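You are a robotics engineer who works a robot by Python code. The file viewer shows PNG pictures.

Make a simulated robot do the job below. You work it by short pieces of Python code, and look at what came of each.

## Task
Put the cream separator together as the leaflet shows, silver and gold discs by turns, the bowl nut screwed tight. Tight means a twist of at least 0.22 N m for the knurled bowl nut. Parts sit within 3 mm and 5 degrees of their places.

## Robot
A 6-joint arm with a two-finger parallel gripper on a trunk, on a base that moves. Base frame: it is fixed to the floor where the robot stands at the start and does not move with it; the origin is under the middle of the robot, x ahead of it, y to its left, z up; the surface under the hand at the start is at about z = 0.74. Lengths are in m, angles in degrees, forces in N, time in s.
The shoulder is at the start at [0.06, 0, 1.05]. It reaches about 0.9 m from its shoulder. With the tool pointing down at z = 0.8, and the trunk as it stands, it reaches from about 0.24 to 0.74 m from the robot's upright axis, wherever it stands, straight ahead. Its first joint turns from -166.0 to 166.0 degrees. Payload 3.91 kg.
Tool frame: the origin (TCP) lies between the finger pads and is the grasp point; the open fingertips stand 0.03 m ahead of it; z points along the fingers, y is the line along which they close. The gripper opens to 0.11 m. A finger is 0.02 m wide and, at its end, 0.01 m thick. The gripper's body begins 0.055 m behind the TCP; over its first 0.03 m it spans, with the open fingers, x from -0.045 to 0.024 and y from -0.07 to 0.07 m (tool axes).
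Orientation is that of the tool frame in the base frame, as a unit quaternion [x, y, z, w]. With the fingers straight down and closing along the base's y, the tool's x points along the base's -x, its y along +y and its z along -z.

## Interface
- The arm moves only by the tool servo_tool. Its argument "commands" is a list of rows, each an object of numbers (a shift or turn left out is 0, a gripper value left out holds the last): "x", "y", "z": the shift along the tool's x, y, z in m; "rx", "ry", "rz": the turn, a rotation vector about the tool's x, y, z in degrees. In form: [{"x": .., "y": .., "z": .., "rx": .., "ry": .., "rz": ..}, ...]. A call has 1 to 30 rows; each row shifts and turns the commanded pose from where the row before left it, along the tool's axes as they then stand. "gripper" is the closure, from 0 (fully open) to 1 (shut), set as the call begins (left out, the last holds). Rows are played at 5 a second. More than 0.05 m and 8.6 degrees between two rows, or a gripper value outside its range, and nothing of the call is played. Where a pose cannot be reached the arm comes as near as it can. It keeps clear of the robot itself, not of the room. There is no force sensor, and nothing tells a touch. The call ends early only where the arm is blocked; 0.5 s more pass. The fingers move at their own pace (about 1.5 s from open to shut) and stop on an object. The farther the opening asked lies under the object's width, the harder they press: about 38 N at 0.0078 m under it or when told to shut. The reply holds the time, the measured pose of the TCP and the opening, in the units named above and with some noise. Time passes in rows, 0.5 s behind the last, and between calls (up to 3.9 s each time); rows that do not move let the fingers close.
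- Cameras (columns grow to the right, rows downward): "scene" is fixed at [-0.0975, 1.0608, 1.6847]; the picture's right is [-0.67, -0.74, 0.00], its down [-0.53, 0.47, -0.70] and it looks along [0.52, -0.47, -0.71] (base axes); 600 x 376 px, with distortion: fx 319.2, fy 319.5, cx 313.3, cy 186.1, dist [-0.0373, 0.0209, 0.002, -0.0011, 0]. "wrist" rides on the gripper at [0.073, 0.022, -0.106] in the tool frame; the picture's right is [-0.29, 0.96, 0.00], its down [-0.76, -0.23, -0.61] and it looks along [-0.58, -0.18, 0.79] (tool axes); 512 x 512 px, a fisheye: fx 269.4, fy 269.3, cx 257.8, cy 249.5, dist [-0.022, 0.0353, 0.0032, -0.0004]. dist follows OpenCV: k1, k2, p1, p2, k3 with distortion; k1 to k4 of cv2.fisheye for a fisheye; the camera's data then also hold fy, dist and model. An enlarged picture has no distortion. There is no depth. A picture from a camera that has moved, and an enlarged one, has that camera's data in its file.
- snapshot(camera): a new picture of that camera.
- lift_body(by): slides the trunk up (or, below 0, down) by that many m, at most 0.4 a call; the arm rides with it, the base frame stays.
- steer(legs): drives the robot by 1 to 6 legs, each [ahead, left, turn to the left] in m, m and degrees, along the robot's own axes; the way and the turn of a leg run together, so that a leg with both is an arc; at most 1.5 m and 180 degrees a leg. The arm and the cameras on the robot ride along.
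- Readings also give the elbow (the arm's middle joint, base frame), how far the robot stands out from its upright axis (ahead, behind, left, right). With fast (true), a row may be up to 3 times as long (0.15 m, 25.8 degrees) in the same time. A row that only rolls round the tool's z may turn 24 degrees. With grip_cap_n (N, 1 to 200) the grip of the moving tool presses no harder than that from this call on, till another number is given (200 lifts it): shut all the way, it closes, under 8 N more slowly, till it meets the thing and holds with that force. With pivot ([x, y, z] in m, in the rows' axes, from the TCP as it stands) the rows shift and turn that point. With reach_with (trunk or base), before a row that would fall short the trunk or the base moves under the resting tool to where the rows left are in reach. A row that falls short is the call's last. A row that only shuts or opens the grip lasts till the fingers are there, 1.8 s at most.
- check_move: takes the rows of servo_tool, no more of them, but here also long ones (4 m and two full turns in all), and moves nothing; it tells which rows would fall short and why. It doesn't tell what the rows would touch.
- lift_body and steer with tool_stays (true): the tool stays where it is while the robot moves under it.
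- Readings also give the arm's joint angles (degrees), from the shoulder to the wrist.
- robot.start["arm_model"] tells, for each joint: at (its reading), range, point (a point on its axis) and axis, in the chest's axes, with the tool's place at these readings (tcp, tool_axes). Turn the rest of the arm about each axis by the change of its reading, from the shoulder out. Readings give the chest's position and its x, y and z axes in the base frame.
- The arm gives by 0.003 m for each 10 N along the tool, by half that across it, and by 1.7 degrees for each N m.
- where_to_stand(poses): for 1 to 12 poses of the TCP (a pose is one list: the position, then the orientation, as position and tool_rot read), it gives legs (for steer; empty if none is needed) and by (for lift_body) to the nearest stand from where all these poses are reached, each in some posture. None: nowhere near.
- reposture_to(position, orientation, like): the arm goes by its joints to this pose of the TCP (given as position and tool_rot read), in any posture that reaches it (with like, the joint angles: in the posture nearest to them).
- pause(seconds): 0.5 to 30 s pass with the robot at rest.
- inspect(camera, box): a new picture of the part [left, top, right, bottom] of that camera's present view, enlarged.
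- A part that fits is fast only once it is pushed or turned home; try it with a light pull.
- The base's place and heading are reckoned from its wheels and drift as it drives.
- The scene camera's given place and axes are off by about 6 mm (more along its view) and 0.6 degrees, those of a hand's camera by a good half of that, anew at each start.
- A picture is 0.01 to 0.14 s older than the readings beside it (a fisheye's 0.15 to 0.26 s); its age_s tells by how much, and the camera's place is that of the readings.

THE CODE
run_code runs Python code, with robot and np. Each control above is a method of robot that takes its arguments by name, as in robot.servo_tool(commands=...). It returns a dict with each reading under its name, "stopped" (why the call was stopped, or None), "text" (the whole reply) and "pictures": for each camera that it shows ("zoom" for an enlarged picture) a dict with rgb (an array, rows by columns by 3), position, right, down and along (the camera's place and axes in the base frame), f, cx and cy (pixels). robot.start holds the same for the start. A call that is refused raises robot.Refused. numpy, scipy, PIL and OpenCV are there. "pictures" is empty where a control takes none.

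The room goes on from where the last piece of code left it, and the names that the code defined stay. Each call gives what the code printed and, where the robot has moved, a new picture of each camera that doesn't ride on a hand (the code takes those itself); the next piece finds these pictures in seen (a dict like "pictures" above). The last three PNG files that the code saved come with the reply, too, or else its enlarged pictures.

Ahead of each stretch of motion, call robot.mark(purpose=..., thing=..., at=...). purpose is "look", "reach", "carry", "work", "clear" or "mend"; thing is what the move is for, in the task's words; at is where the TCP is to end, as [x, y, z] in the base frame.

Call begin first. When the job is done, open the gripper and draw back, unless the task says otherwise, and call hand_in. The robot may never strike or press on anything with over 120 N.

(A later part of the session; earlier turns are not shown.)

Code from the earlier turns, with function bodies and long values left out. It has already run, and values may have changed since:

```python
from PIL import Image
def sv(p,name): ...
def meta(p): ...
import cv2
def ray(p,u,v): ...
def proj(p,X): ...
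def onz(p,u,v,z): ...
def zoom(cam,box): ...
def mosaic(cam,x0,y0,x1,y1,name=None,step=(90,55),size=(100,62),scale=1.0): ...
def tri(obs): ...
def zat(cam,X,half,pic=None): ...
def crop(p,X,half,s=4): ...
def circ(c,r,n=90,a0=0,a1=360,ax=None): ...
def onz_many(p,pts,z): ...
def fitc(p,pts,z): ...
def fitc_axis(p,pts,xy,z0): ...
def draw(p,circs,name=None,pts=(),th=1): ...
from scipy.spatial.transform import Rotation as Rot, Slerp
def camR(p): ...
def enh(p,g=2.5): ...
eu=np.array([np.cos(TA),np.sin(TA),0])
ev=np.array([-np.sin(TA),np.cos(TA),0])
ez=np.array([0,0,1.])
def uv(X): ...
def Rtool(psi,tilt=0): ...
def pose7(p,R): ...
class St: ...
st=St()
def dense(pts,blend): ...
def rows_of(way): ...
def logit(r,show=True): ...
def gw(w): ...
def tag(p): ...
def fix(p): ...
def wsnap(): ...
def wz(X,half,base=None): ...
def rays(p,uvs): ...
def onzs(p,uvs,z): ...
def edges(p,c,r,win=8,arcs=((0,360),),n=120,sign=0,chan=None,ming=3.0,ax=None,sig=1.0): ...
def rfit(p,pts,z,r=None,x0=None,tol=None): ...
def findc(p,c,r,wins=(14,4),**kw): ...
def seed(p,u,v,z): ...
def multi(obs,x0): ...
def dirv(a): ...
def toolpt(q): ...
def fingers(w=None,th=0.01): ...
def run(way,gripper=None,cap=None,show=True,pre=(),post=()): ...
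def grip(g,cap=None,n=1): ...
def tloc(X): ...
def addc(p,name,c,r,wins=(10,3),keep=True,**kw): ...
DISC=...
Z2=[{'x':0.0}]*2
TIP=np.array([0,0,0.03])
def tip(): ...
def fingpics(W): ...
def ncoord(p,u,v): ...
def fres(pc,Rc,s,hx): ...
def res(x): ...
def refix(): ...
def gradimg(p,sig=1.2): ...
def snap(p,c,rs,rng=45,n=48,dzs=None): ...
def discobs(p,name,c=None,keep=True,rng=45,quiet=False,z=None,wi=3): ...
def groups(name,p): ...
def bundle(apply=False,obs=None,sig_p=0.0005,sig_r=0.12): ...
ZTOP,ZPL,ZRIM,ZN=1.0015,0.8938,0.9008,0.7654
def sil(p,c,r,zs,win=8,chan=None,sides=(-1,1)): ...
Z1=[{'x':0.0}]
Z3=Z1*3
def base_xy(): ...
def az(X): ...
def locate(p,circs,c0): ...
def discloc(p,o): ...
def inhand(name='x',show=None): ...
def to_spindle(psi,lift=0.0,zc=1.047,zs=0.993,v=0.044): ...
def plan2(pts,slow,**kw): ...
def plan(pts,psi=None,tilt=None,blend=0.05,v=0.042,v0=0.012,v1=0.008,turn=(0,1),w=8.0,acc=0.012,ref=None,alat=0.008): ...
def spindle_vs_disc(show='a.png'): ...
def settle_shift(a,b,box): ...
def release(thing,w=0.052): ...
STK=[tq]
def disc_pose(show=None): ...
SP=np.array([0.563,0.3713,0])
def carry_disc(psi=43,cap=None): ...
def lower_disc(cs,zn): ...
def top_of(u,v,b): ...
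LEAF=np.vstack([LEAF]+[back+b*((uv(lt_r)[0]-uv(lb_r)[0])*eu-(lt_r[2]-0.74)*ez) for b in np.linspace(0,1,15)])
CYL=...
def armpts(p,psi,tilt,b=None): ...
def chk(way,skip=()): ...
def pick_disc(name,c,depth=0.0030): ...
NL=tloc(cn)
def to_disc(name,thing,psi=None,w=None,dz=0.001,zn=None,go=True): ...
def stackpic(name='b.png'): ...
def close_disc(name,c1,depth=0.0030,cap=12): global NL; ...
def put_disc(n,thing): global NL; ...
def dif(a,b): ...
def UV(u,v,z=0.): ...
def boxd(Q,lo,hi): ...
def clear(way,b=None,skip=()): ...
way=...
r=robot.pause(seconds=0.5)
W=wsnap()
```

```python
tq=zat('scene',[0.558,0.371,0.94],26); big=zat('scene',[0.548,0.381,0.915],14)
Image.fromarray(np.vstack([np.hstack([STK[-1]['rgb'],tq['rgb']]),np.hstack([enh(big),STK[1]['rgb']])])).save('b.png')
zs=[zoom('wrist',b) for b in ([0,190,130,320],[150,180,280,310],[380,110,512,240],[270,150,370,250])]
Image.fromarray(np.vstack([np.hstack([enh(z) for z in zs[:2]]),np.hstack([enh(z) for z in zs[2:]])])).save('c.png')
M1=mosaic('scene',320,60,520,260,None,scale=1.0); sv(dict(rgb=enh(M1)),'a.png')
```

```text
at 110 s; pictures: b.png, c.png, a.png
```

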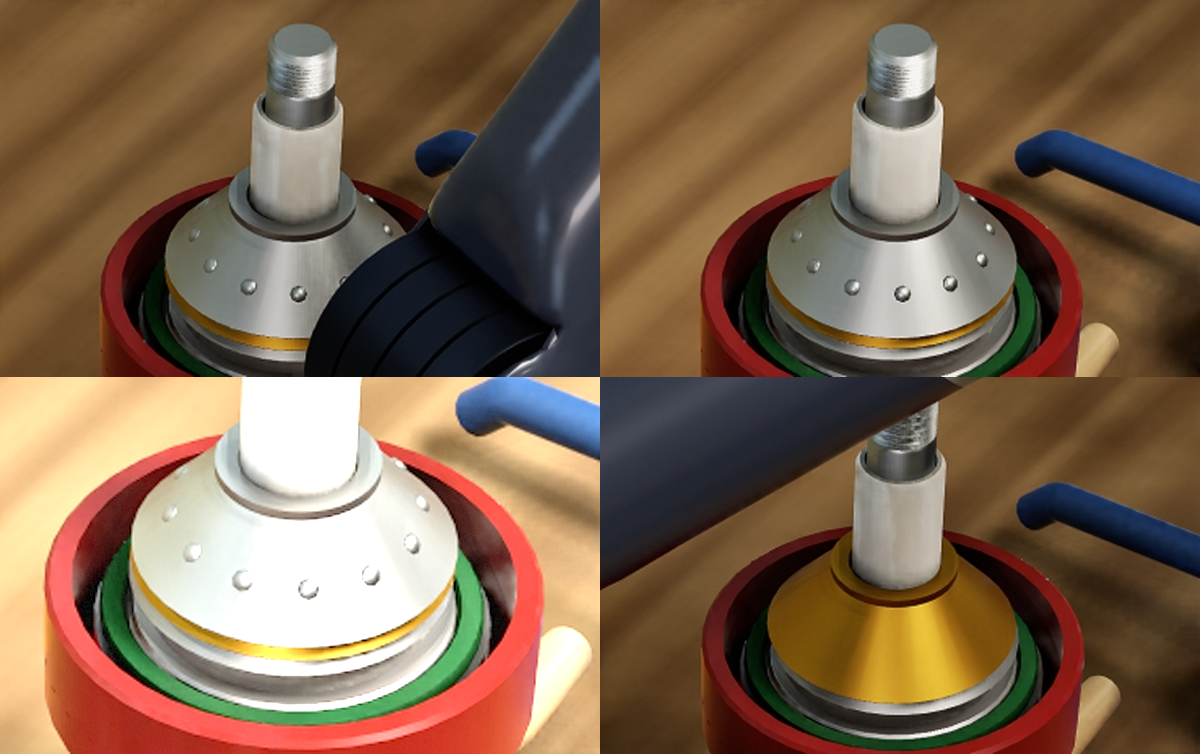

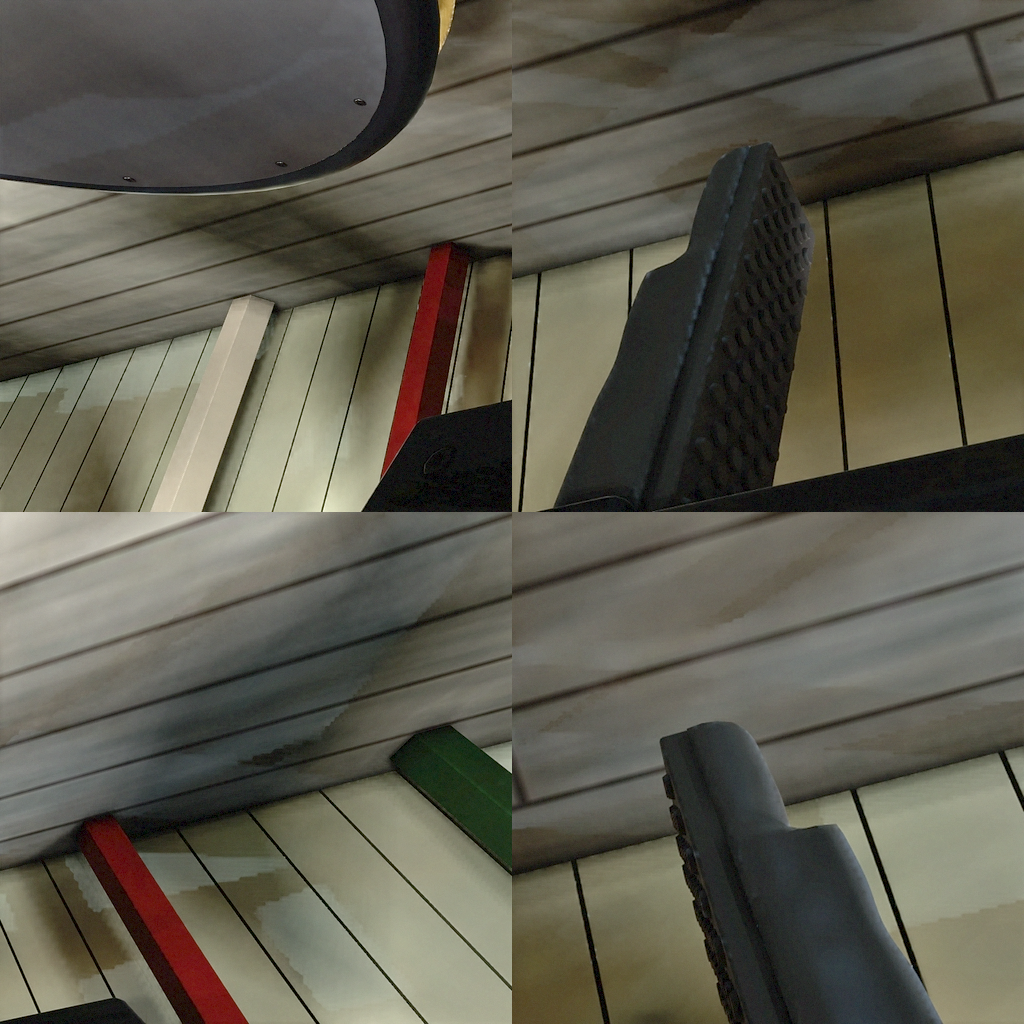

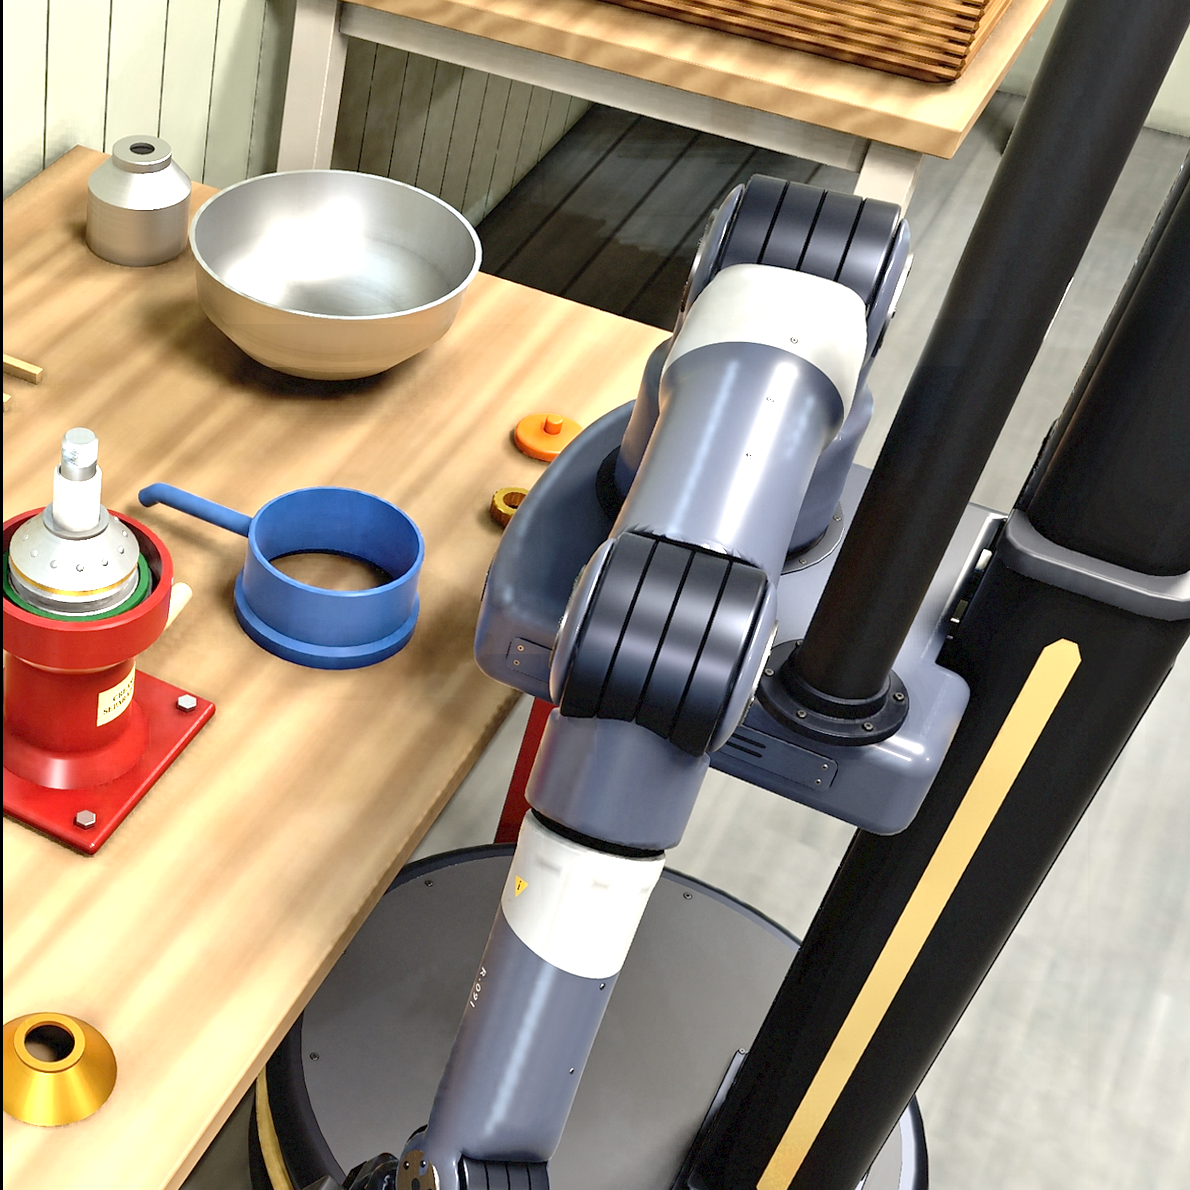

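```python
way=plan([UV(0.29,0.40,0.62),UV(0.29,0.40,1.02),UV(0.50,0.09,1.10)],psi=-20,tilt=0,ref=TIP,blend=[0.05,0.15],turn=(0.0,1.0),v=0.048)
# keep the heading until the hand is above the table top
way=[(q,14.0 if q[2]<0.85 else 14-34*min(1,(i-n0_)/max(1,len(way)-1-n0_)),ti) for n0_ in [sum(q[2]<0.85 for q,_,_ in way)-1] for i,(q,ps,ti) in enumerate(way)]
way=plan([UV(0.29,0.40,0.62),UV(0.29,0.40,0.86)],tilt=-10,ref=TIP,blend=[0.05],v=0.048,v1=0.045)
sv_=(st.p.copy(),st.psi,st.tilt); st.p,st.psi,st.tilt=way[-1][0].copy(),way[-1][1],way[-1][2]
way2=plan([UV(0.29,0.40,1.04),UV(0.50,0.09,1.10)],psi=-90,tilt=0,ref=TIP,blend=[0.15],v=0.048,v0=0.045)
st.p,st.psi,st.tilt=sv_
way=way+way2; chk(way)
robot.mark(purpose='mend',thing='gold disc',at=[float(a) for a in way[-1][0]])
run(way,post=Z2)
W=wsnap(); Image.fromarray(enh(W)).resize((1024,1024),Image.BICUBIC).save('w.png')
```

```text
26 rows; every row is in reach {'table': (0.039, 'body')}
t 115.9 cmd [0.4641 0.2067 1.13  ] -90.0 0.0 | dp mm [ 0.3 -1.7  0.3] dr [-0.24  0.24 -0.  ] w 0.0517 j [-46.0, -5.2, 0.0, 103.0, 0.2, 82.5, 150.0] chest z 1.0506
at 116 s; pictures: scene, w.png
```

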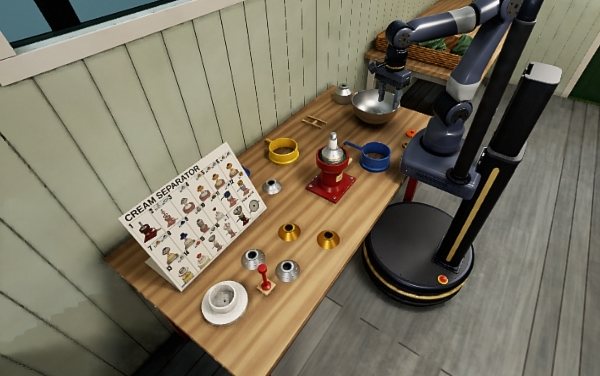

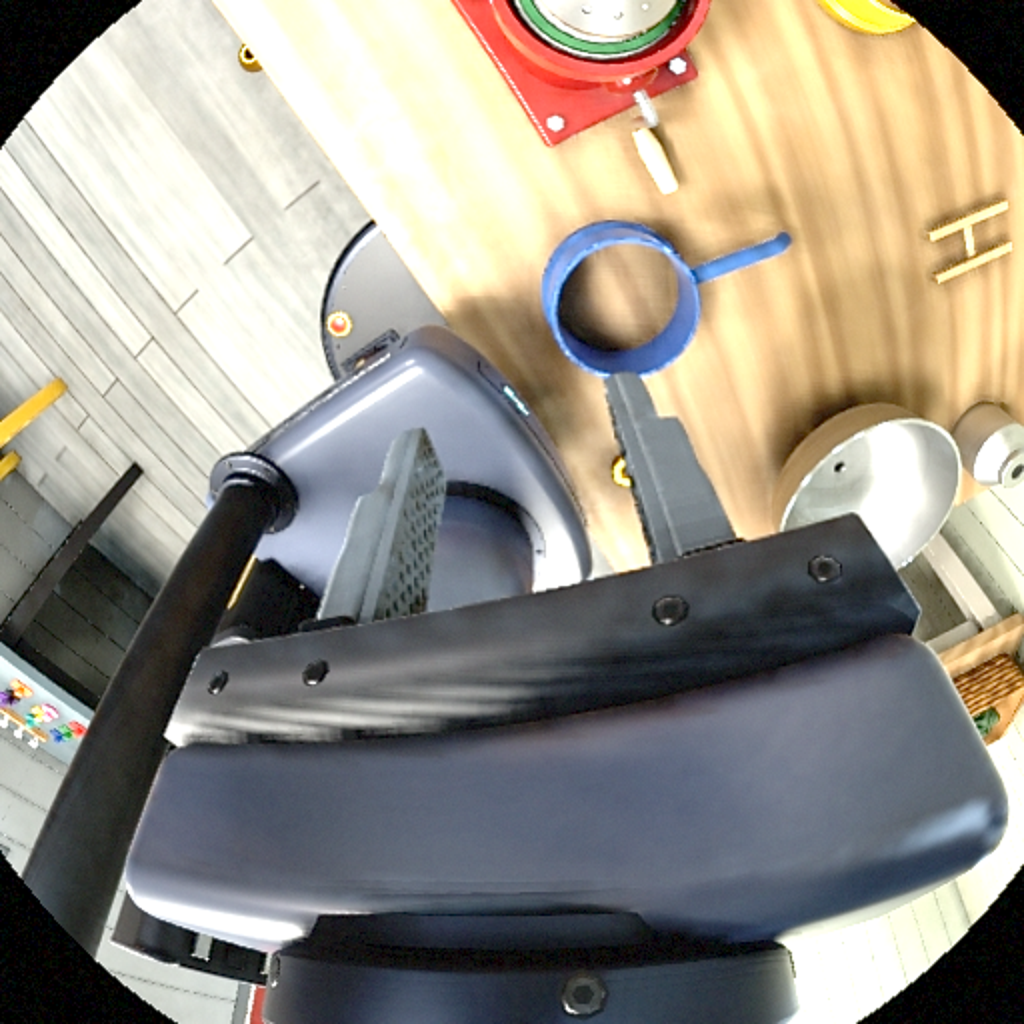

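```python
pz=tag(zoom('wrist',[105,8,145,48])); sv(dict(rgb=enh(pz)),'a.png'); sv(pz,'b.png')
X=onz(W,125,28,0.015); print(X,uv(X)); WF=W; PF=pz
print(proj(robot.start['pictures']['scene'],X))
print(robot.where_to_stand(poses=[pose7([X[0],X[1],0.054],Rtool(60))])['text'])
```

```text
[0.0157 0.7158 0.015 ] [0.186  0.6914]
[[353.7036 400.1195]]
legs: [[0.075, 0.45, 0.0]]
by: -0.4
at 116 s; pictures: scene, a.png, b.png
```

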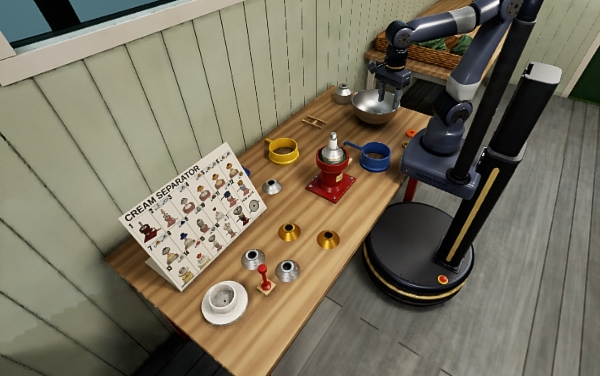

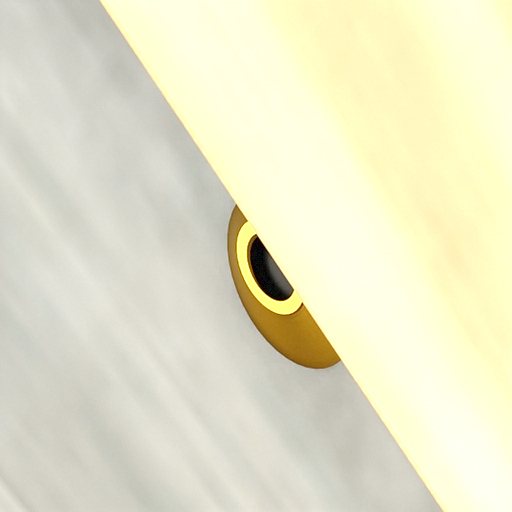

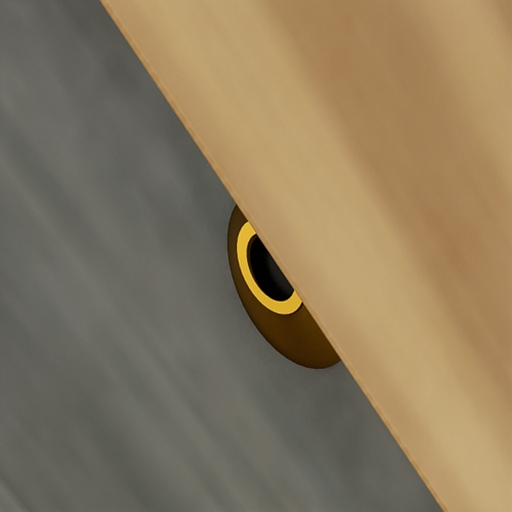

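```python
HEAD=14.0
def resync(r,n=1):
    """take the commanded pose anew from the readings after a drive or a lift"""
    st.r=r; return np.array(r['position'])
def drive(du,dv,show=True):
    b0=np.array(st.r['chest position']); p0=st.p.copy(); ax0=np.array(st.r['chest axes'][0]); h0=np.degrees(np.arctan2(ax0[1],ax0[0]))
    d=du*eu+dv*ev; a=float(d@dirv(h0)); l=float(d@dirv(h0+90))
    r=robot.steer(legs=[[a,l,0.0]]); print(r['text'] if r['stopped'] else '',end='')
    r2=robot.pause(seconds=0.5)
    b1=(np.array(r['chest position'])+np.array(r2['chest position']))/2; ax=np.array(r2['chest axes'][0]); h1=np.degrees(np.arctan2(ax[1],ax[0]))
    rel=Rot.from_euler('z',h1-h0,degrees=True).apply(p0-b0); st.p=np.r_[(b1+rel)[:2],p0[2]]; st.psi+=h1-h0; st.stand+=1
    print('base',uv(b1),'heading',h1); logit(r2)
    if r['stopped']: raise RuntimeError(r['stopped'])
def lift(by):
    r=robot.lift_body(by=by); st.p=st.p+[0,0,by]; logit(r)
    if r['stopped']: print(r['text']); raise RuntimeError(r['stopped'])
FD=np.array([0.0157,0.7158,0])
robot.mark(purpose='mend',thing='gold disc',at=[0.0157,0.7158,0.054])
b=uv(base_xy()); print(b)
drive(-0.04-b[0],0.24-b[1])
W=wsnap(); sv(W,'w.png')
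print(clear([(st.p+[0,0,-z],st.psi,st.tilt) for z in (0,0.2,0.4)]))
```

```text
[ 0.256  -0.1027]
base [-0.0417  0.2359] heading 14.525416465768425
t 119.2 cmd [0.0919 0.4662 1.13  ] -89.5 0.0 | dp mm [-1.6 -0.  -0.4] dr [-0.32  0.16  0.12] w 0.0517 j [-46.1, -5.1, 0.0, 103.0, 0.1, 82.5, 150.0] chest z 1.0508 
{}
at 119 s; pictures: scene, w.png
```

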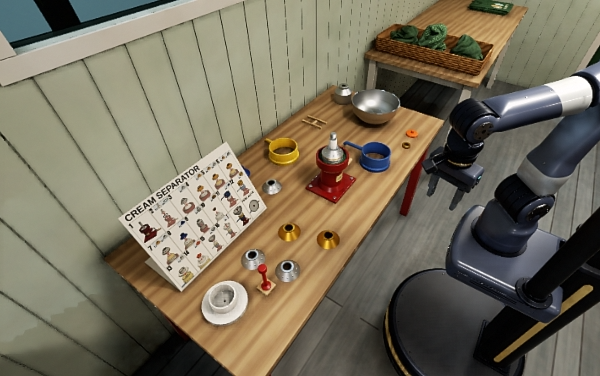

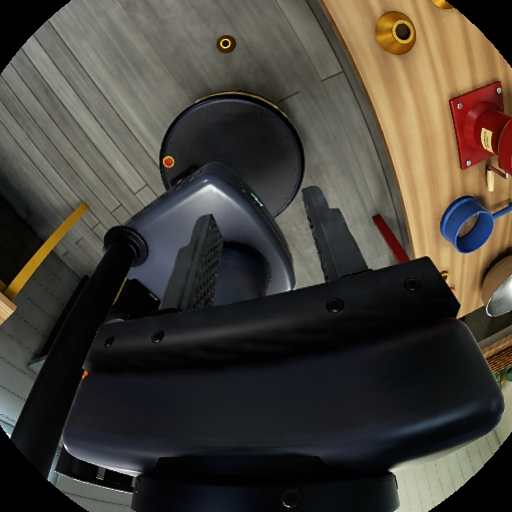

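```python
X=onz(W,226,43,0.026); print(X,uv(X))
p=wz(X,25,W); o=discobs(p,'fl',c=X,keep=False); FD=np.r_[o[0][0][:2],0]
lift(-0.4)
DISC['fl']=list(FD[:2])
psi=az(FD)-40
way=plan([FD+[0.01,-0.02,0.45],FD+[0,0,0.075]],psi=psi,ref=TIP,blend=0.2,turn=(0,0.85),v=0.046); print(psi); chk(way)
```

```text
[0.0272 0.7161 0.026 ] [0.1972 0.6889]
fl id 50 [0.0246 0.7154 0.026 ] [0.0247 0.7154] r 0.02101 0.01509 120 120
t 124.5 cmd [0.0919 0.4662 0.73  ] -89.5 0.0 | dp mm [-1.1 -1.3 -0.8] dr [-0.32  0.16  0.12] w 0.0517 j [-46.1, -5.2, 0.0, 103.2, 0.1, 82.3, 150.0] chest z 0.6525 
42.5480288269716
23 rows; every row is in reach {}
at 125 s; pictures: scene, 497_zoom.png
```

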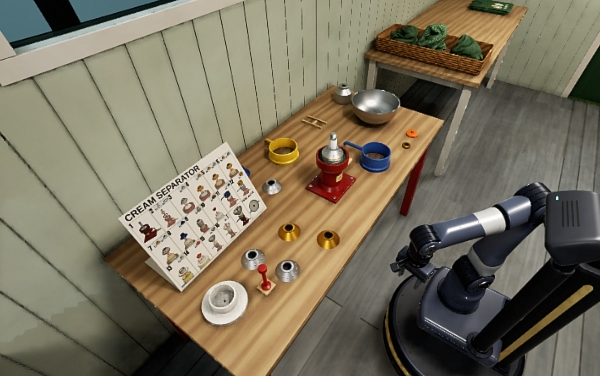

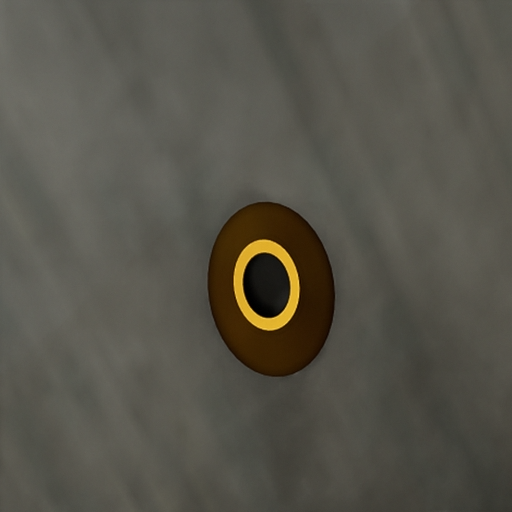

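```python
robot.mark(purpose='mend',thing='gold disc',at=[float(FD[0]),float(FD[1]),0.054])
run(way,post=Z3)
W=wsnap(); p=wz(FD+[0,0,0.026],62,W); o=discobs(p,'fl',c=FD+[0,0,0.026],rng=60,keep=False,wi=4); c=discloc(p,o); print(c)
draw(p,[],'a.png',pts=np.vstack([o[0][2],o[1][2]])); sv(W,'w.png')
```

```text
t 129.8 cmd [0.0246 0.7154 0.105 ] 42.5 0.0 | dp mm [-2.4 -4.1 -2.9] dr [-0.08  0.21 -0.09] w 0.0517 j [-68.2, 99.0, 0.0, 55.5, 0.6, 25.5, 39.7] chest z 0.6531 
fl id 52 [0.0264 0.7133 0.026 ] [0.0264 0.7133] r 0.02141 0.01548 120 120
[0.0249 0.7127 0.0296]
at 130 s; pictures: scene, a.png, w.png
```

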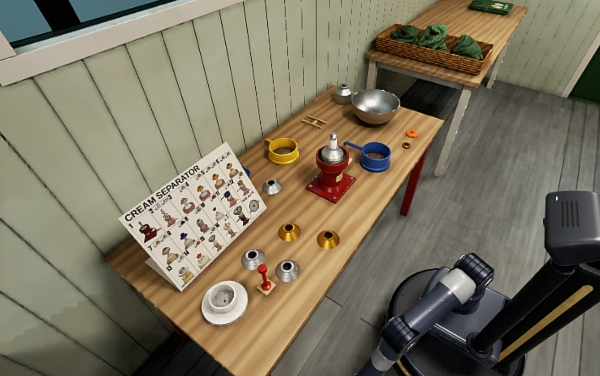

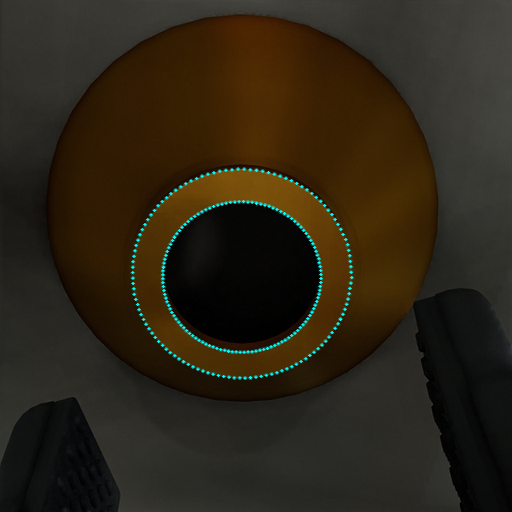

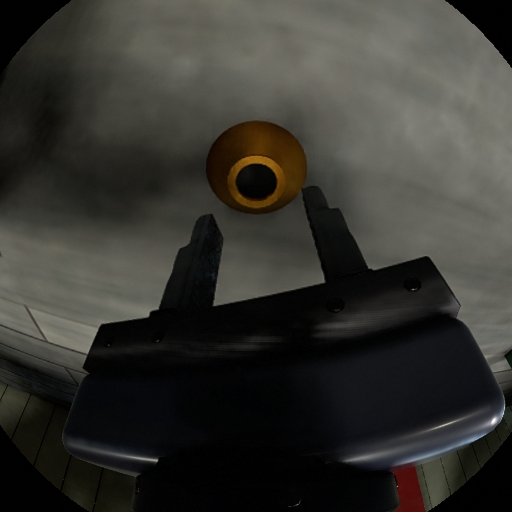

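```python
run(plan([c+[0,0,0.01],c+[0,0,-0.004]],ref=TIP,blend=0.01,v=0.014,v0=0.008,v1=0.003),post=Z2)
p=wz(c,62); o=discobs(p,'fl',c=c,rng=25,quiet=True,keep=False); c1=discloc(p,o); print(tloc(c1))
ok=close_disc('fl',c1,depth=0.0038,cap=14); print(ok)
```

```text
t 131.3 cmd [0.0249 0.7127 0.0556] 42.5 0.0 | dp mm [-3.1 -4.  -1.3] dr [-0.08  0.21 -0.09] w 0.0517 j [-68.2, 106.9, 0.0, 47.0, 0.6, 26.2, 39.8] chest z 0.6531 
[ 0.0004 -0.0002  0.0275]
t 131.8 cmd [0.0249 0.7127 0.0543] 42.5 0.0 | dp mm [-3.6 -3.7 -1.8] dr [-0.08  0.21 -0.09] w 0.0517 j [-68.2, 107.0, 0.0, 46.8, 0.6, 26.3, 39.8] chest z 0.6531 
t 133.9 cmd [0.0249 0.7127 0.0543] 42.5 0.0 | dp mm [-4.7 -3.9  0. ] dr [-0.38  0.34  0.01] w 0.0386 j [-68.2, 106.9, 0.0, 46.6, 0.5, 26.8, 39.8] chest z 0.6531 
held [-0.0004 -0.0001  0.0282] w 0.0386 83 112
True
at 134 s; pictures: scene, c.png
```

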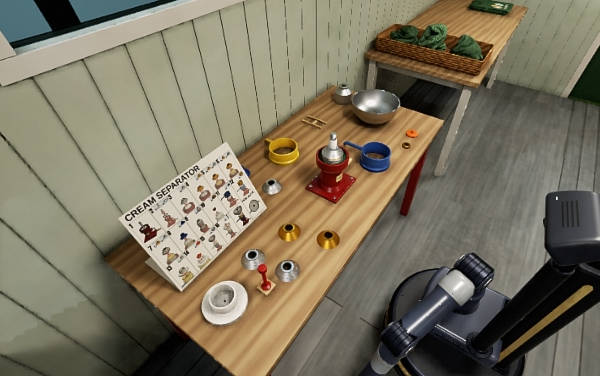

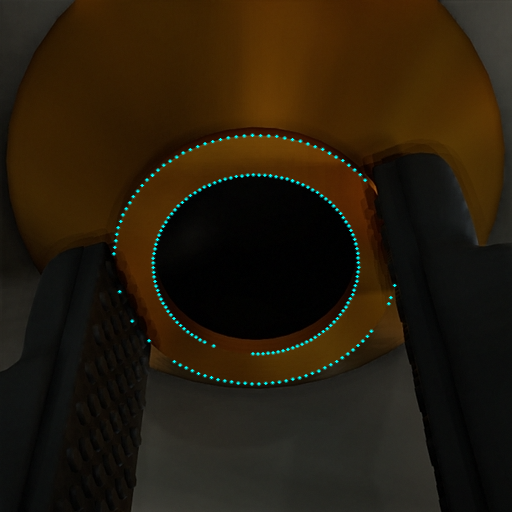

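```python
b=uv(base_xy())
robot.mark(purpose='mend',thing='gold disc',at=[0.563,0.3713,1.09])
n0=toolpt(NL)[0]
way=plan([n0+[0,0,0.42],UV(b[0]+0.28,b[1]+0.10,0.67)],psi=20,ref=NL,blend=0.2,turn=(0.3,1),v=0.04,v0=0.005,acc=0.009); chk(way)
run(way,post=Z1)
l,W=inhand()
assert st.w>0.038
lift(0.4)
l,W=inhand(show='a.png')
```

```text
26 rows; every row is in reach {'floor': (0.041, 'tip')}
t 140.0 cmd [0.151  0.3837 0.6982] 20.0 0.0 | dp mm [-0.8 -1.5  0.5] dr [-0.15  0.21  0.39] w 0.0384 j [-23.4, -7.9, 0.0, 110.9, 0.0, 77.3, 17.7] chest z 0.6519 
in hand [-0.0008 -0.0001  0.0284] 91 77
t 145.3 cmd [0.151  0.3837 1.0982] 20.0 0.0 | dp mm [ 0.6 -1.1 -1.3] dr [-0.4   0.28 -0.08] w 0.0384 j [-23.5, -7.9, 0.0, 110.4, 0.0, 77.9, 18.3] chest z 1.0468 
in hand [-0.0008 -0.0001  0.0284] 47 63
at 145 s; pictures: scene, a.png
```

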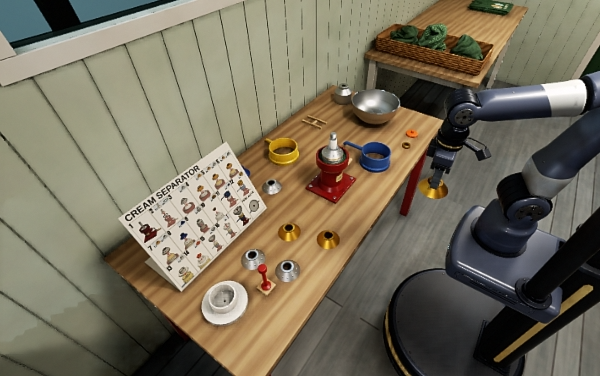

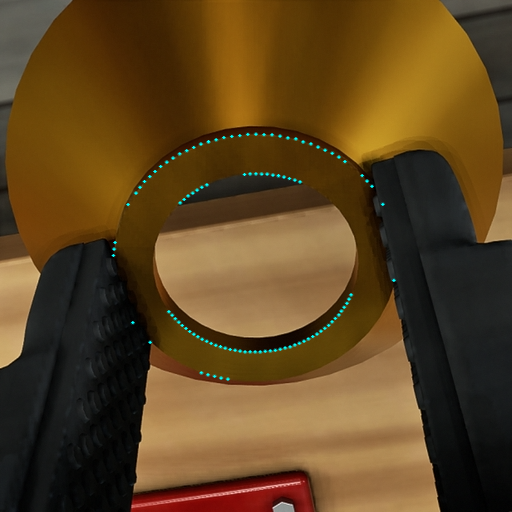

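```python
b=uv(base_xy())
drive(0.272-b[0],0.30-b[1])
W=wsnap(); sv(W,'w.png'); WB=W
print(proj(W,SP+[0,0,ZTOP]))
l,_=inhand()
p=wz(SP+[0,0,0.95],70,W); draw(p,[(SP+[0,0,ZTOP],0.009),(SP+[0,0,ZRIM],0.0636)],'a.png');
```

```text
base [0.2673 0.2982] heading 14.583753775884201
t 148.2 cmd [0.4353 0.5186 1.0982] 20.1 0.0 | dp mm [ 0.4 -0.7 -1.9] dr [-0.4   0.28 -0.14] w 0.0384 j [-23.5, -7.9, 0.0, 110.3, 0.0, 77.9, 18.3] chest z 1.0471 
[[125.5669 279.836 ]]
in hand [-0.0008 -0.0001  0.0284] 85 81
at 148 s; pictures: scene, w.png, a.png
```

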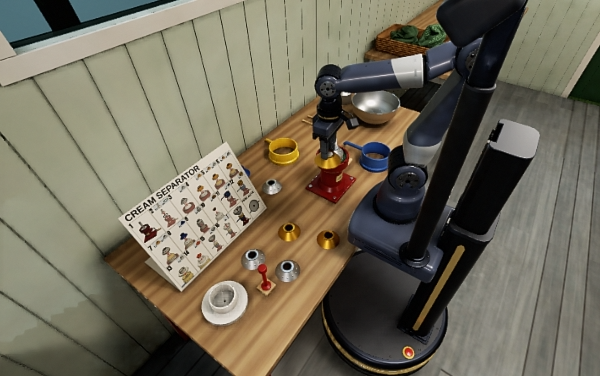

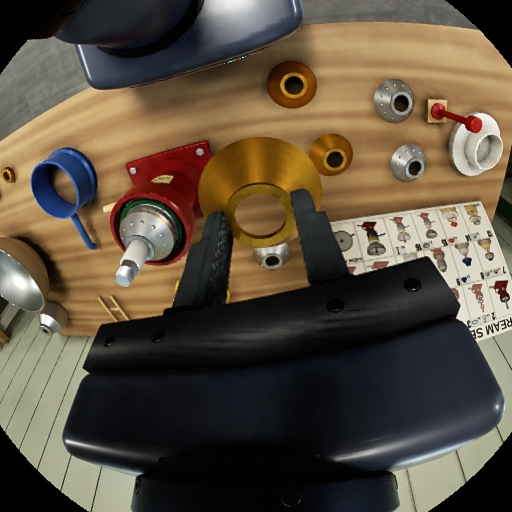

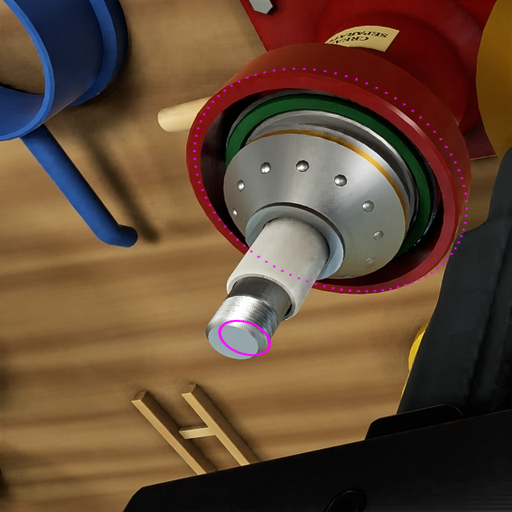

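```python
st.Rerr=Rot.from_rotvec([-0.33,0.24,-0.05],degrees=True).as_matrix()
def rows_of(way):
    p,R=st.p,st.Rerr@Rtool(st.psi,st.tilt); rows=[]
    for q,ps,ti in way:
        Rn=Rtool(ps,ti); d=R.T@(q-p); rv=Rot.from_matrix(R.T@Rn).as_rotvec(degrees=True)
        rows.append({k:round(float(x),7) for k,x in zip(('x','y','z','rx','ry','rz'),[*d,*rv]) if abs(x)>1e-7} or {'x':0.0}); p,R=q,Rn
    return rows
def run(way,gripper=None,cap=None,show=True,pre=(),post=()):
    rows=list(pre)+rows_of(way)+list(post)
    assert len(rows)<=30,len(rows)
    kw={}
    if cap is not None: kw['grip_cap_n']=cap
    if gripper is not None: kw['gripper']=float(gripper)
    r=robot.servo_tool(commands=rows,**kw)
    if way: st.p,st.psi,st.tilt=way[-1][0].copy(),way[-1][1],way[-1][2]; st.Rerr=np.eye(3)
    logit(r,show)
    if r['stopped']: print(r['text']); raise RuntimeError('stopped: '+str(r['stopped']))
    return r
def tag(p):
    p['rep']=(p['position'].copy(),camR(p)); p['tp']=st.p.copy(); p['tR']=st.Rerr@Rtool(st.psi,st.tilt); p['id']=st.pose_id; p['w']=st.w; p['stand']=st.stand
    return fix(p)
W=wsnap(); WB=W; new={}; ims=[]
for k_ in ('g2','g3','s3','s4'):
    p=wz(list(DISC[k_])+[0.76],34,W); o=discobs(p,k_,rng=70,z=0.767); new[k_]=o[0][0][:2]; print('  shift',(o[0][0][:2]-DISC[k_])*1000); ims.append(draw(p,[],pts=np.vstack([o[0][2],o[1][2]])))
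p=wz(SP+[0,0,ZTOP],30,W); cs=snap(p,SP+[0,0,ZTOP+0.002],[0.009],rng=50); c,r_,k=findc(p,cs,0.009,wins=(4,2)); print('top',c,r_,len(k)); ims.append(draw(p,[],pts=k))
Image.fromarray(np.hstack([cv2.resize(i,(320,320),interpolation=cv2.INTER_AREA) for i in ims])).save('a.png')
```

```text
g2 id 58 [0.4883 0.6501 0.767 ] [0.4883 0.6501] r 0.02093 0.01512 120 120
  shift [ 0.0842 -7.0011]
g3 id 58 [0.3695 0.5671 0.767 ] [0.3695 0.5671] r 0.02094 0.01511 120 120
  shift [ 0.8208 -7.2864]
s3 id 58 [0.4813 0.8131 0.767 ] [0.4813 0.8131] r 0.02088 0.01508 119 120
  shift [-0.8027 -8.0615]
s4 id 58 [0.3683 0.7527 0.767 ] [0.3683 0.7528] r 0.02090 0.01509 120 120
  shift [-0.0909 -8.1443]
top [0.5634 0.3669 1.0035] 0.008937321101990768 117
at 148 s; pictures: a.png
```

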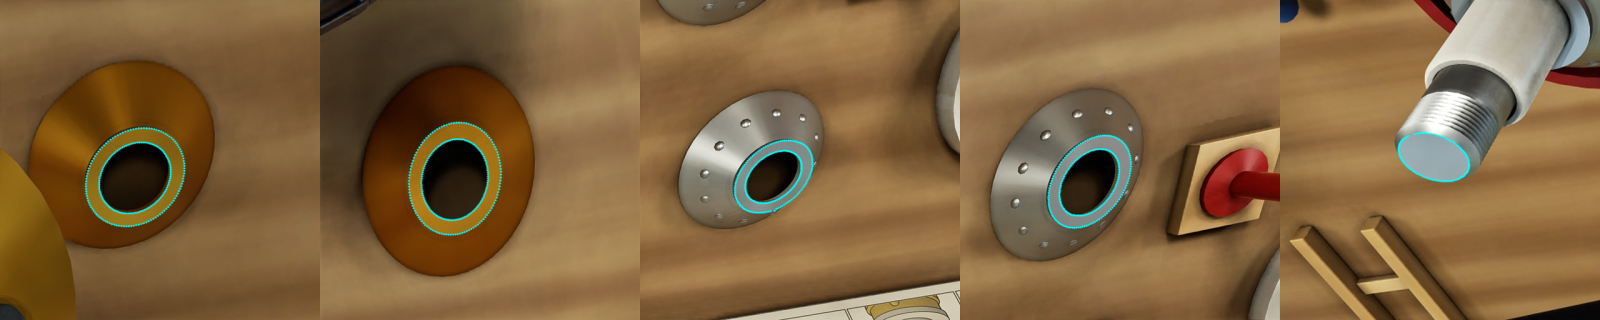

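```python
shift=np.array([0.0003,-0.0068]); 
DISC['bd']=[0.8712+0.008,0.6132-0.003]
for k_ in DISC: DISC[k_]=list(new[k_]) if k_ in new else list(np.array(DISC[k_])+shift)
for k_ in CYL: CYL[k_][0]+=shift[0]; CYL[k_][1]+=shift[1]
LEAF=LEAF+np.r_[shift,0]; SP=np.array([0.564,0.3662,0]); TOT=shift.copy()
for k_ in('stand','spindle','stack'): CYL[k_][:2]=list(SP[:2])
def carry_disc(psi=-12,cap=None,h=0.0265,zs=0.993):
    n0=toolpt(NL)[0]; d=np.r_[(n0-SP)[:2],0]; L=np.linalg.norm(d); d/=L; zc=ZTOP+h+0.032
    if n0[2]>zc-0.01: pts=[SP+[0,0,zc],SP+[0,0,zs]]; bl=[0.022]
    elif L<0.33: pts=[np.r_[n0[:2],zc],SP+[0,0,zc],SP+[0,0,zs]]; bl=[min(0.13,L-0.07),0.022]
    else: pts=[n0+[0,0,0.09],SP+0.15*d+[0,0,zc],SP+[0,0,zc],SP+[0,0,zs]]; bl=[0.07,0.075,0.022]
    way=plan(pts,psi=psi,ref=NL,blend=bl,turn=(0.08,0.8),v=0.038,v0=0.005,alat=0.007,acc=0.010)
    P=np.array([q+Rtool(a_,b_)@NL for q,a_,b_ in way]); P=np.vstack([np.linspace(P[i],P[i+1],10) for i in range(len(P)-1)])
    rr=np.linalg.norm(P[:,:2]-SP[:2],axis=1); bad=(rr<0.085)&(rr>0.015)&(P[:,2]-h<ZTOP+0.024)
    assert not bad.any(),P[bad]
    chk(way); run(way,post=Z2,cap=cap)
    assert st.w>0.037,'disc lost'
    return spindle_vs_disc()
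NL=l
robot.mark(purpose='carry',thing='gold disc',at=[0.564,0.3662,0.973])
cn,cs,cs2,p,k=carry_disc()
```

```text
14 rows; every row is in reach {}
t 151.5 cmd [0.5632 0.3665 1.0214] -12.0 0.0 | dp mm [ 1.8 -2.5 -2.2] dr [ 0.01  0.11 -0.17] w 0.0384 j [15.3, 10.4, 0.0, 108.0, 0.0, 61.7, 11.4] chest z 1.0471 
neck [0.564  0.3662 0.993 ] r 0.02100 90 local [-0.0009 -0.0002  0.0284] | top [0.5651 0.3664 1.0015] r 0.00909 120 by size [0.5644 0.3667 1.0027]
at 152 s; pictures: scene, a.png
```

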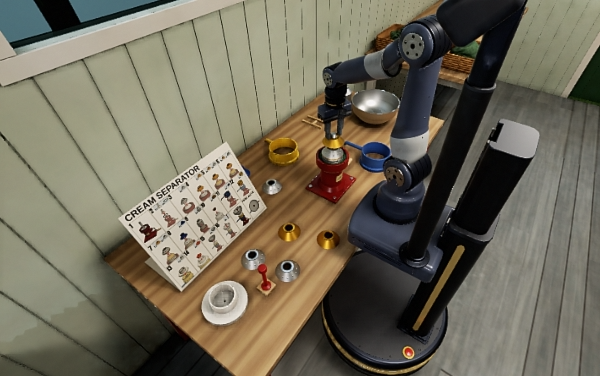

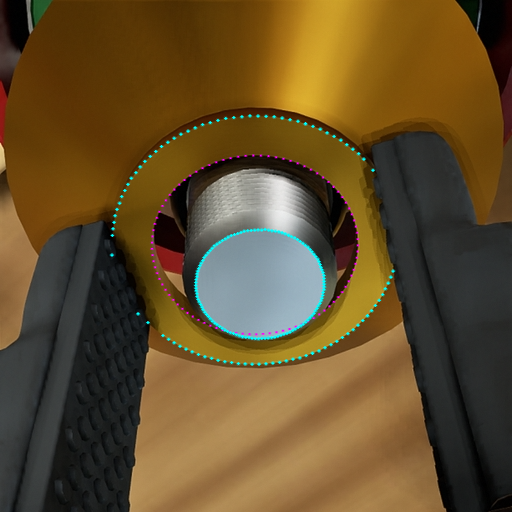

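```python
put_disc(4,'gold disc')
SP=np.array([0.5645,0.3666,0])
```

```text
t 153.0 cmd [0.5639 0.3669 0.9743] -12.0 0.0 | dp mm [ 0.4 -1.9 -1.7] dr [ 0.01  0.11 -0.17] w 0.0384 j [15.4, 15.6, 0.0, 111.8, 0.0, 52.7, 11.4] chest z 1.0471 
t 153.5 cmd [0.5639 0.3669 0.9743] -12.0 0.0 | dp mm [ 0.7 -1.6 -2.1] dr [ 0.01  0.11 -0.17] w 0.0521 j [15.3, 15.7, 0.0, 111.8, 0.0, 52.6, 11.4] chest z 1.0471
at 154 s; pictures: scene, a.png, b.png
```

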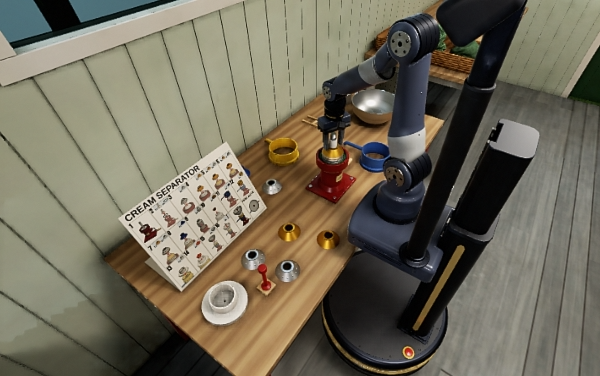

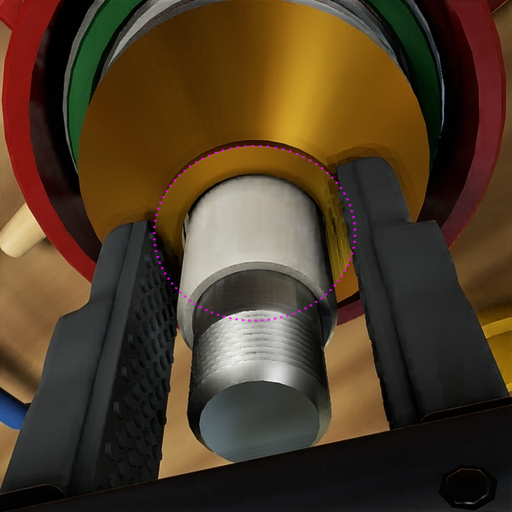

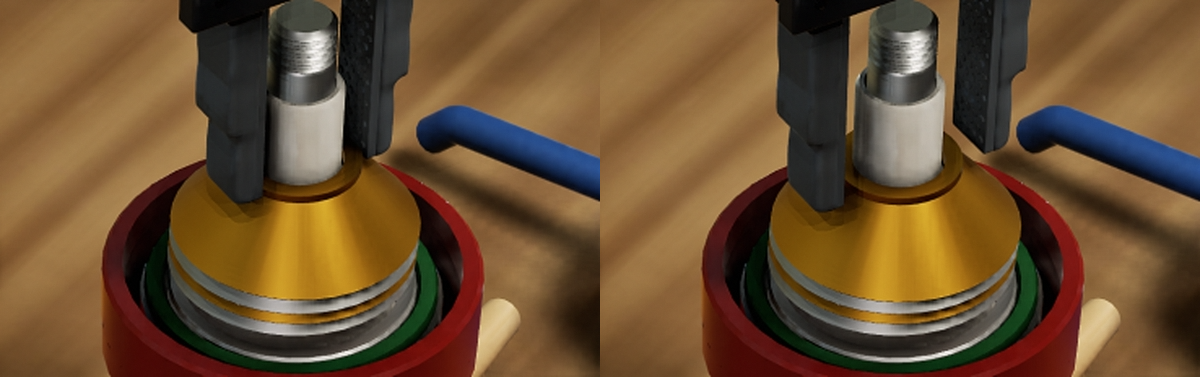

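```python
for q in [(297,20),(290,32),(240,60),(180,78),(100,88)]: print(uv(onz(WB,*q,0.85))-uv(base_xy()))
def test_pick(D,psi,z=0.762,tilt=0):
    t0=tip(); D=np.r_[D[:2],0]
    way=plan([np.r_[t0[:2],1.05],D+[0,0,1.05],D+[0,0,z]],psi=psi,tilt=tilt,ref=TIP,blend=[0.03,0.1],turn=(0.1,0.7),v=0.048,alat=0.03,w=8.5)
    if len(way)>30: way=way[1::2][:-1]+way[-1:]
    r=robot.check_move(commands=rows_of(way)); return r['text'][:110],clear(way)
for k_ in ('s1','g2','s3','s4','bd'): print(k_,round(az(DISC[k_])),test_pick(DISC[k_],az(DISC[k_])-12))
print(az(DISC['g3']),uv(np.array(DISC['g3']))-uv(base_xy()))
for ps in (-76,-45,-10,14,60,104,130,160,194): print(ps,test_pick(DISC['g3'],ps))
```

```text
[0.138  0.1732]
[0.1524 0.1621]
[0.1774 0.0961]
[0.1805 0.0177]
[ 0.153  -0.0968]
s1 22 ('every row is in reach', {'spindle': (0.042, 'body'), 'leaflet': (0.024, 'body'), 'table': (0.032, 'tip')})
g2 50 ('every row is in reach', {'spindle': (0.042, 'body'), 'table': (0.032, 'tip')})
s3 62 ('every row is in reach', {'spindle': (0.043, 'body'), 'plug': (0.03, 'body'), 'table': (0.032, 'tip')})
s4 73 ('every row is in reach', {'spindle': (0.042, 'body'), 'plug': (0.015, 'body'), 'table': (0.032, 'tip')})
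bd 20 ('every row is in reach', {'spindle': (0.042, 'body'), 'leaflet': (0.017, 'body'), 'wall': (0.037, 'fore'), 'table': (0.032, 'tip')})
58.49437010739615 [0.2264 0.1646]
-76 ("would fall short: row 17, 18, 19 (row 17: the arm would meet the robot's body; short by 0.005 m and 0.0 degree", {'spindle': (0.042, 'body'), 'table': (0.032, 'tip')})
-45 ("would fall short: row 16, 17, 18 (row 16: the arm would meet the robot's body; short by 0.003 m and 0.0 degree", {'spindle': (0.043, 'body'), 'table': (0.032, 'tip')})
-10 ("would fall short: row 16, 17, 18 (row 16: the arm would meet the robot's body; short by 0.003 m and 0.0 degree", {'spindle': (0.043, 'body'), 'table': (0.032, 'tip')})
14 ('every row is in reach', {'spindle': (0.043, 'body'), 'table': (0.032, 'tip')})
60 ("would fall short: row 17, 18, 19 (row 17: the arm would meet the robot's body; short by 0.004 m and 0.0 degree", {'spindle': (0.043, 'body'), 'table': (0.032, 'tip')})
104 ("would fall short: row 21, 22, 23 (row 21: the arm would meet the robot's body; short by 0.004 m and 0.0 degree", {'spindle': (0.043, 'body'), 'table': (0.032, 'tip')})
130 ("would fall short: row 24, 25, 26 (row 24: the arm would meet the robot's body; short by 0.005 m and 0.0 degree", {'spindle': (0.043, 'body'), 'table': (0.032, 'tip')})
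160 ("would fall short: row 28, 29, 30 (row 28: the arm would meet the robot's body; short by 0.006 m and 0.0 degree", {'spindle': (0.043, 'body'), 'table': (0.032, 'tip')})
194 ("would fall short: row 17 (row 17: the arm would meet the robot's body; short by 0.029 m and 0.0 degrees; the l", {'table': (0.032, 'tip')})
at 154 s; pictures: scene
```

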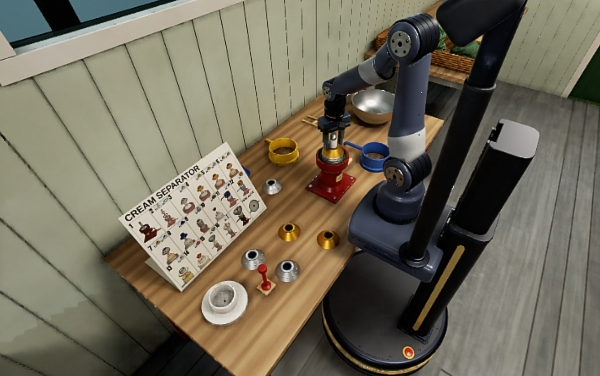

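```python
def to_disc(name,thing,psi=None,w=None,dz=-0.001,zn=None):
    D=np.r_[DISC[name][:2],0]; robot.mark(purpose='reach',thing=thing,at=[float(D[0]),float(D[1]),0.794])
    psi=az(D)-12 if psi is None else psi; zn=ZN if zn is None else zn
    t0=tip(); L=np.linalg.norm(D-SP); dd=(D-SP)/L
    if L>0.33: pts=[np.r_[t0[:2],1.045],SP+0.14*dd+[0,0,1.045],D+[0,0,0.91],D+[0,0,zn+dz]]; bl=[0.035,0.1,0.07]
    else: pts=[np.r_[t0[:2],1.045],D+[0,0,1.045],D+[0,0,zn+dz]]; bl=[0.035,0.13]
    way=plan(pts,psi=psi,ref=TIP,blend=bl,turn=(0.15,0.7),v=0.046,alat=0.012,v1=0.003,acc=0.010); chk(way)
    run(way,post=Z2,gripper=None if w is None else gw(w))
    W=wsnap(); p=wz(D+[0,0,zn],62,W); o=discobs(p,name,rng=40,z=zn+0.0015,wi=4); c=discloc(p,o); print('disc at',c,'local',tloc(c))
    draw(p,[],'a.png',pts=np.vstack([o[0][2],o[1][2]]))
    return c
c=to_disc('s1','silver disc',psi=0)
stackpic();
```

```text
21 rows; every row is in reach {'spindle': (0.042, 'body'), 'leaflet': (0.022, 'body'), 'table': (0.034, 'tip')}
t 158.8 cmd [0.7194 0.5584 0.7944] 0.0 0.0 | dp mm [ 1.3 -2.4  0.9] dr [0.11 0.11 0.  ] w 0.0521 j [-6.9, 58.7, 0.0, 76.9, 0.4, 44.4, 21.3] chest z 1.0484 
s1 id 62 [0.7182 0.5605 0.7669] [0.7182 0.5605] r 0.02098 0.01517 114 120
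disc at [0.7182 0.5605 0.7668] local [0.0012 0.0021 0.0276]
at 159 s; pictures: scene, a.png, b.png
```

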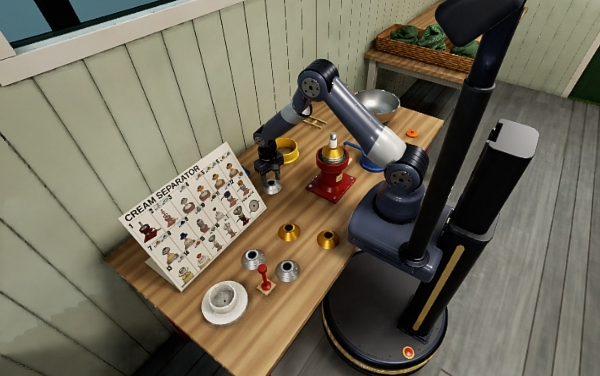

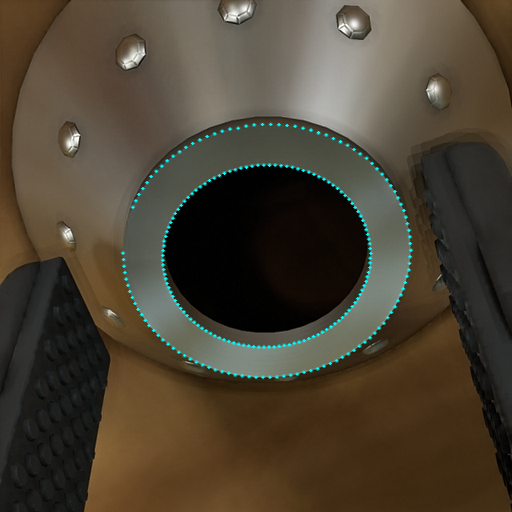

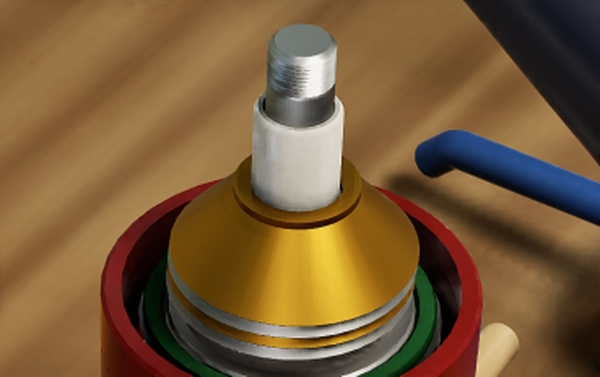

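```python
def take(name,c,thing,n):
    ok=close_disc(name,c,depth=0.0038,cap=14)
    if ok and st.w<0.0395:
        robot.mark(purpose='carry',thing=thing,at=[float(SP[0]),float(SP[1]),0.9575+0.005*(n-1)])
        return carry_disc()
    print('NOT carried'); return None
res_=take('s1',c,'silver disc',5)
if res_: cn,cs,cs2,p,k=res_
```

```text
t 159.4 cmd [0.7194 0.5605 0.793 ] 0.0 0.0 | dp mm [ 0.6 -1.8 -0.2] dr [ 0.11  0.23 -0.11] w 0.0521 j [-7.1, 59.1, 0.0, 76.7, 0.4, 44.3, 21.5] chest z 1.0484 
t 161.6 cmd [0.7194 0.5605 0.793 ] 0.0 0.0 | dp mm [ 2.5 -2.1  1.3] dr [ 0.    0.   -0.23] w 0.0409 j [-7.2, 58.9, 0.0, 76.7, 0.1, 44.3, 21.8] chest z 1.0484 
held [ 0.0008 -0.0001  0.0285] w 0.0409 100 120
NOT carried
at 162 s; pictures: scene, c.png
```

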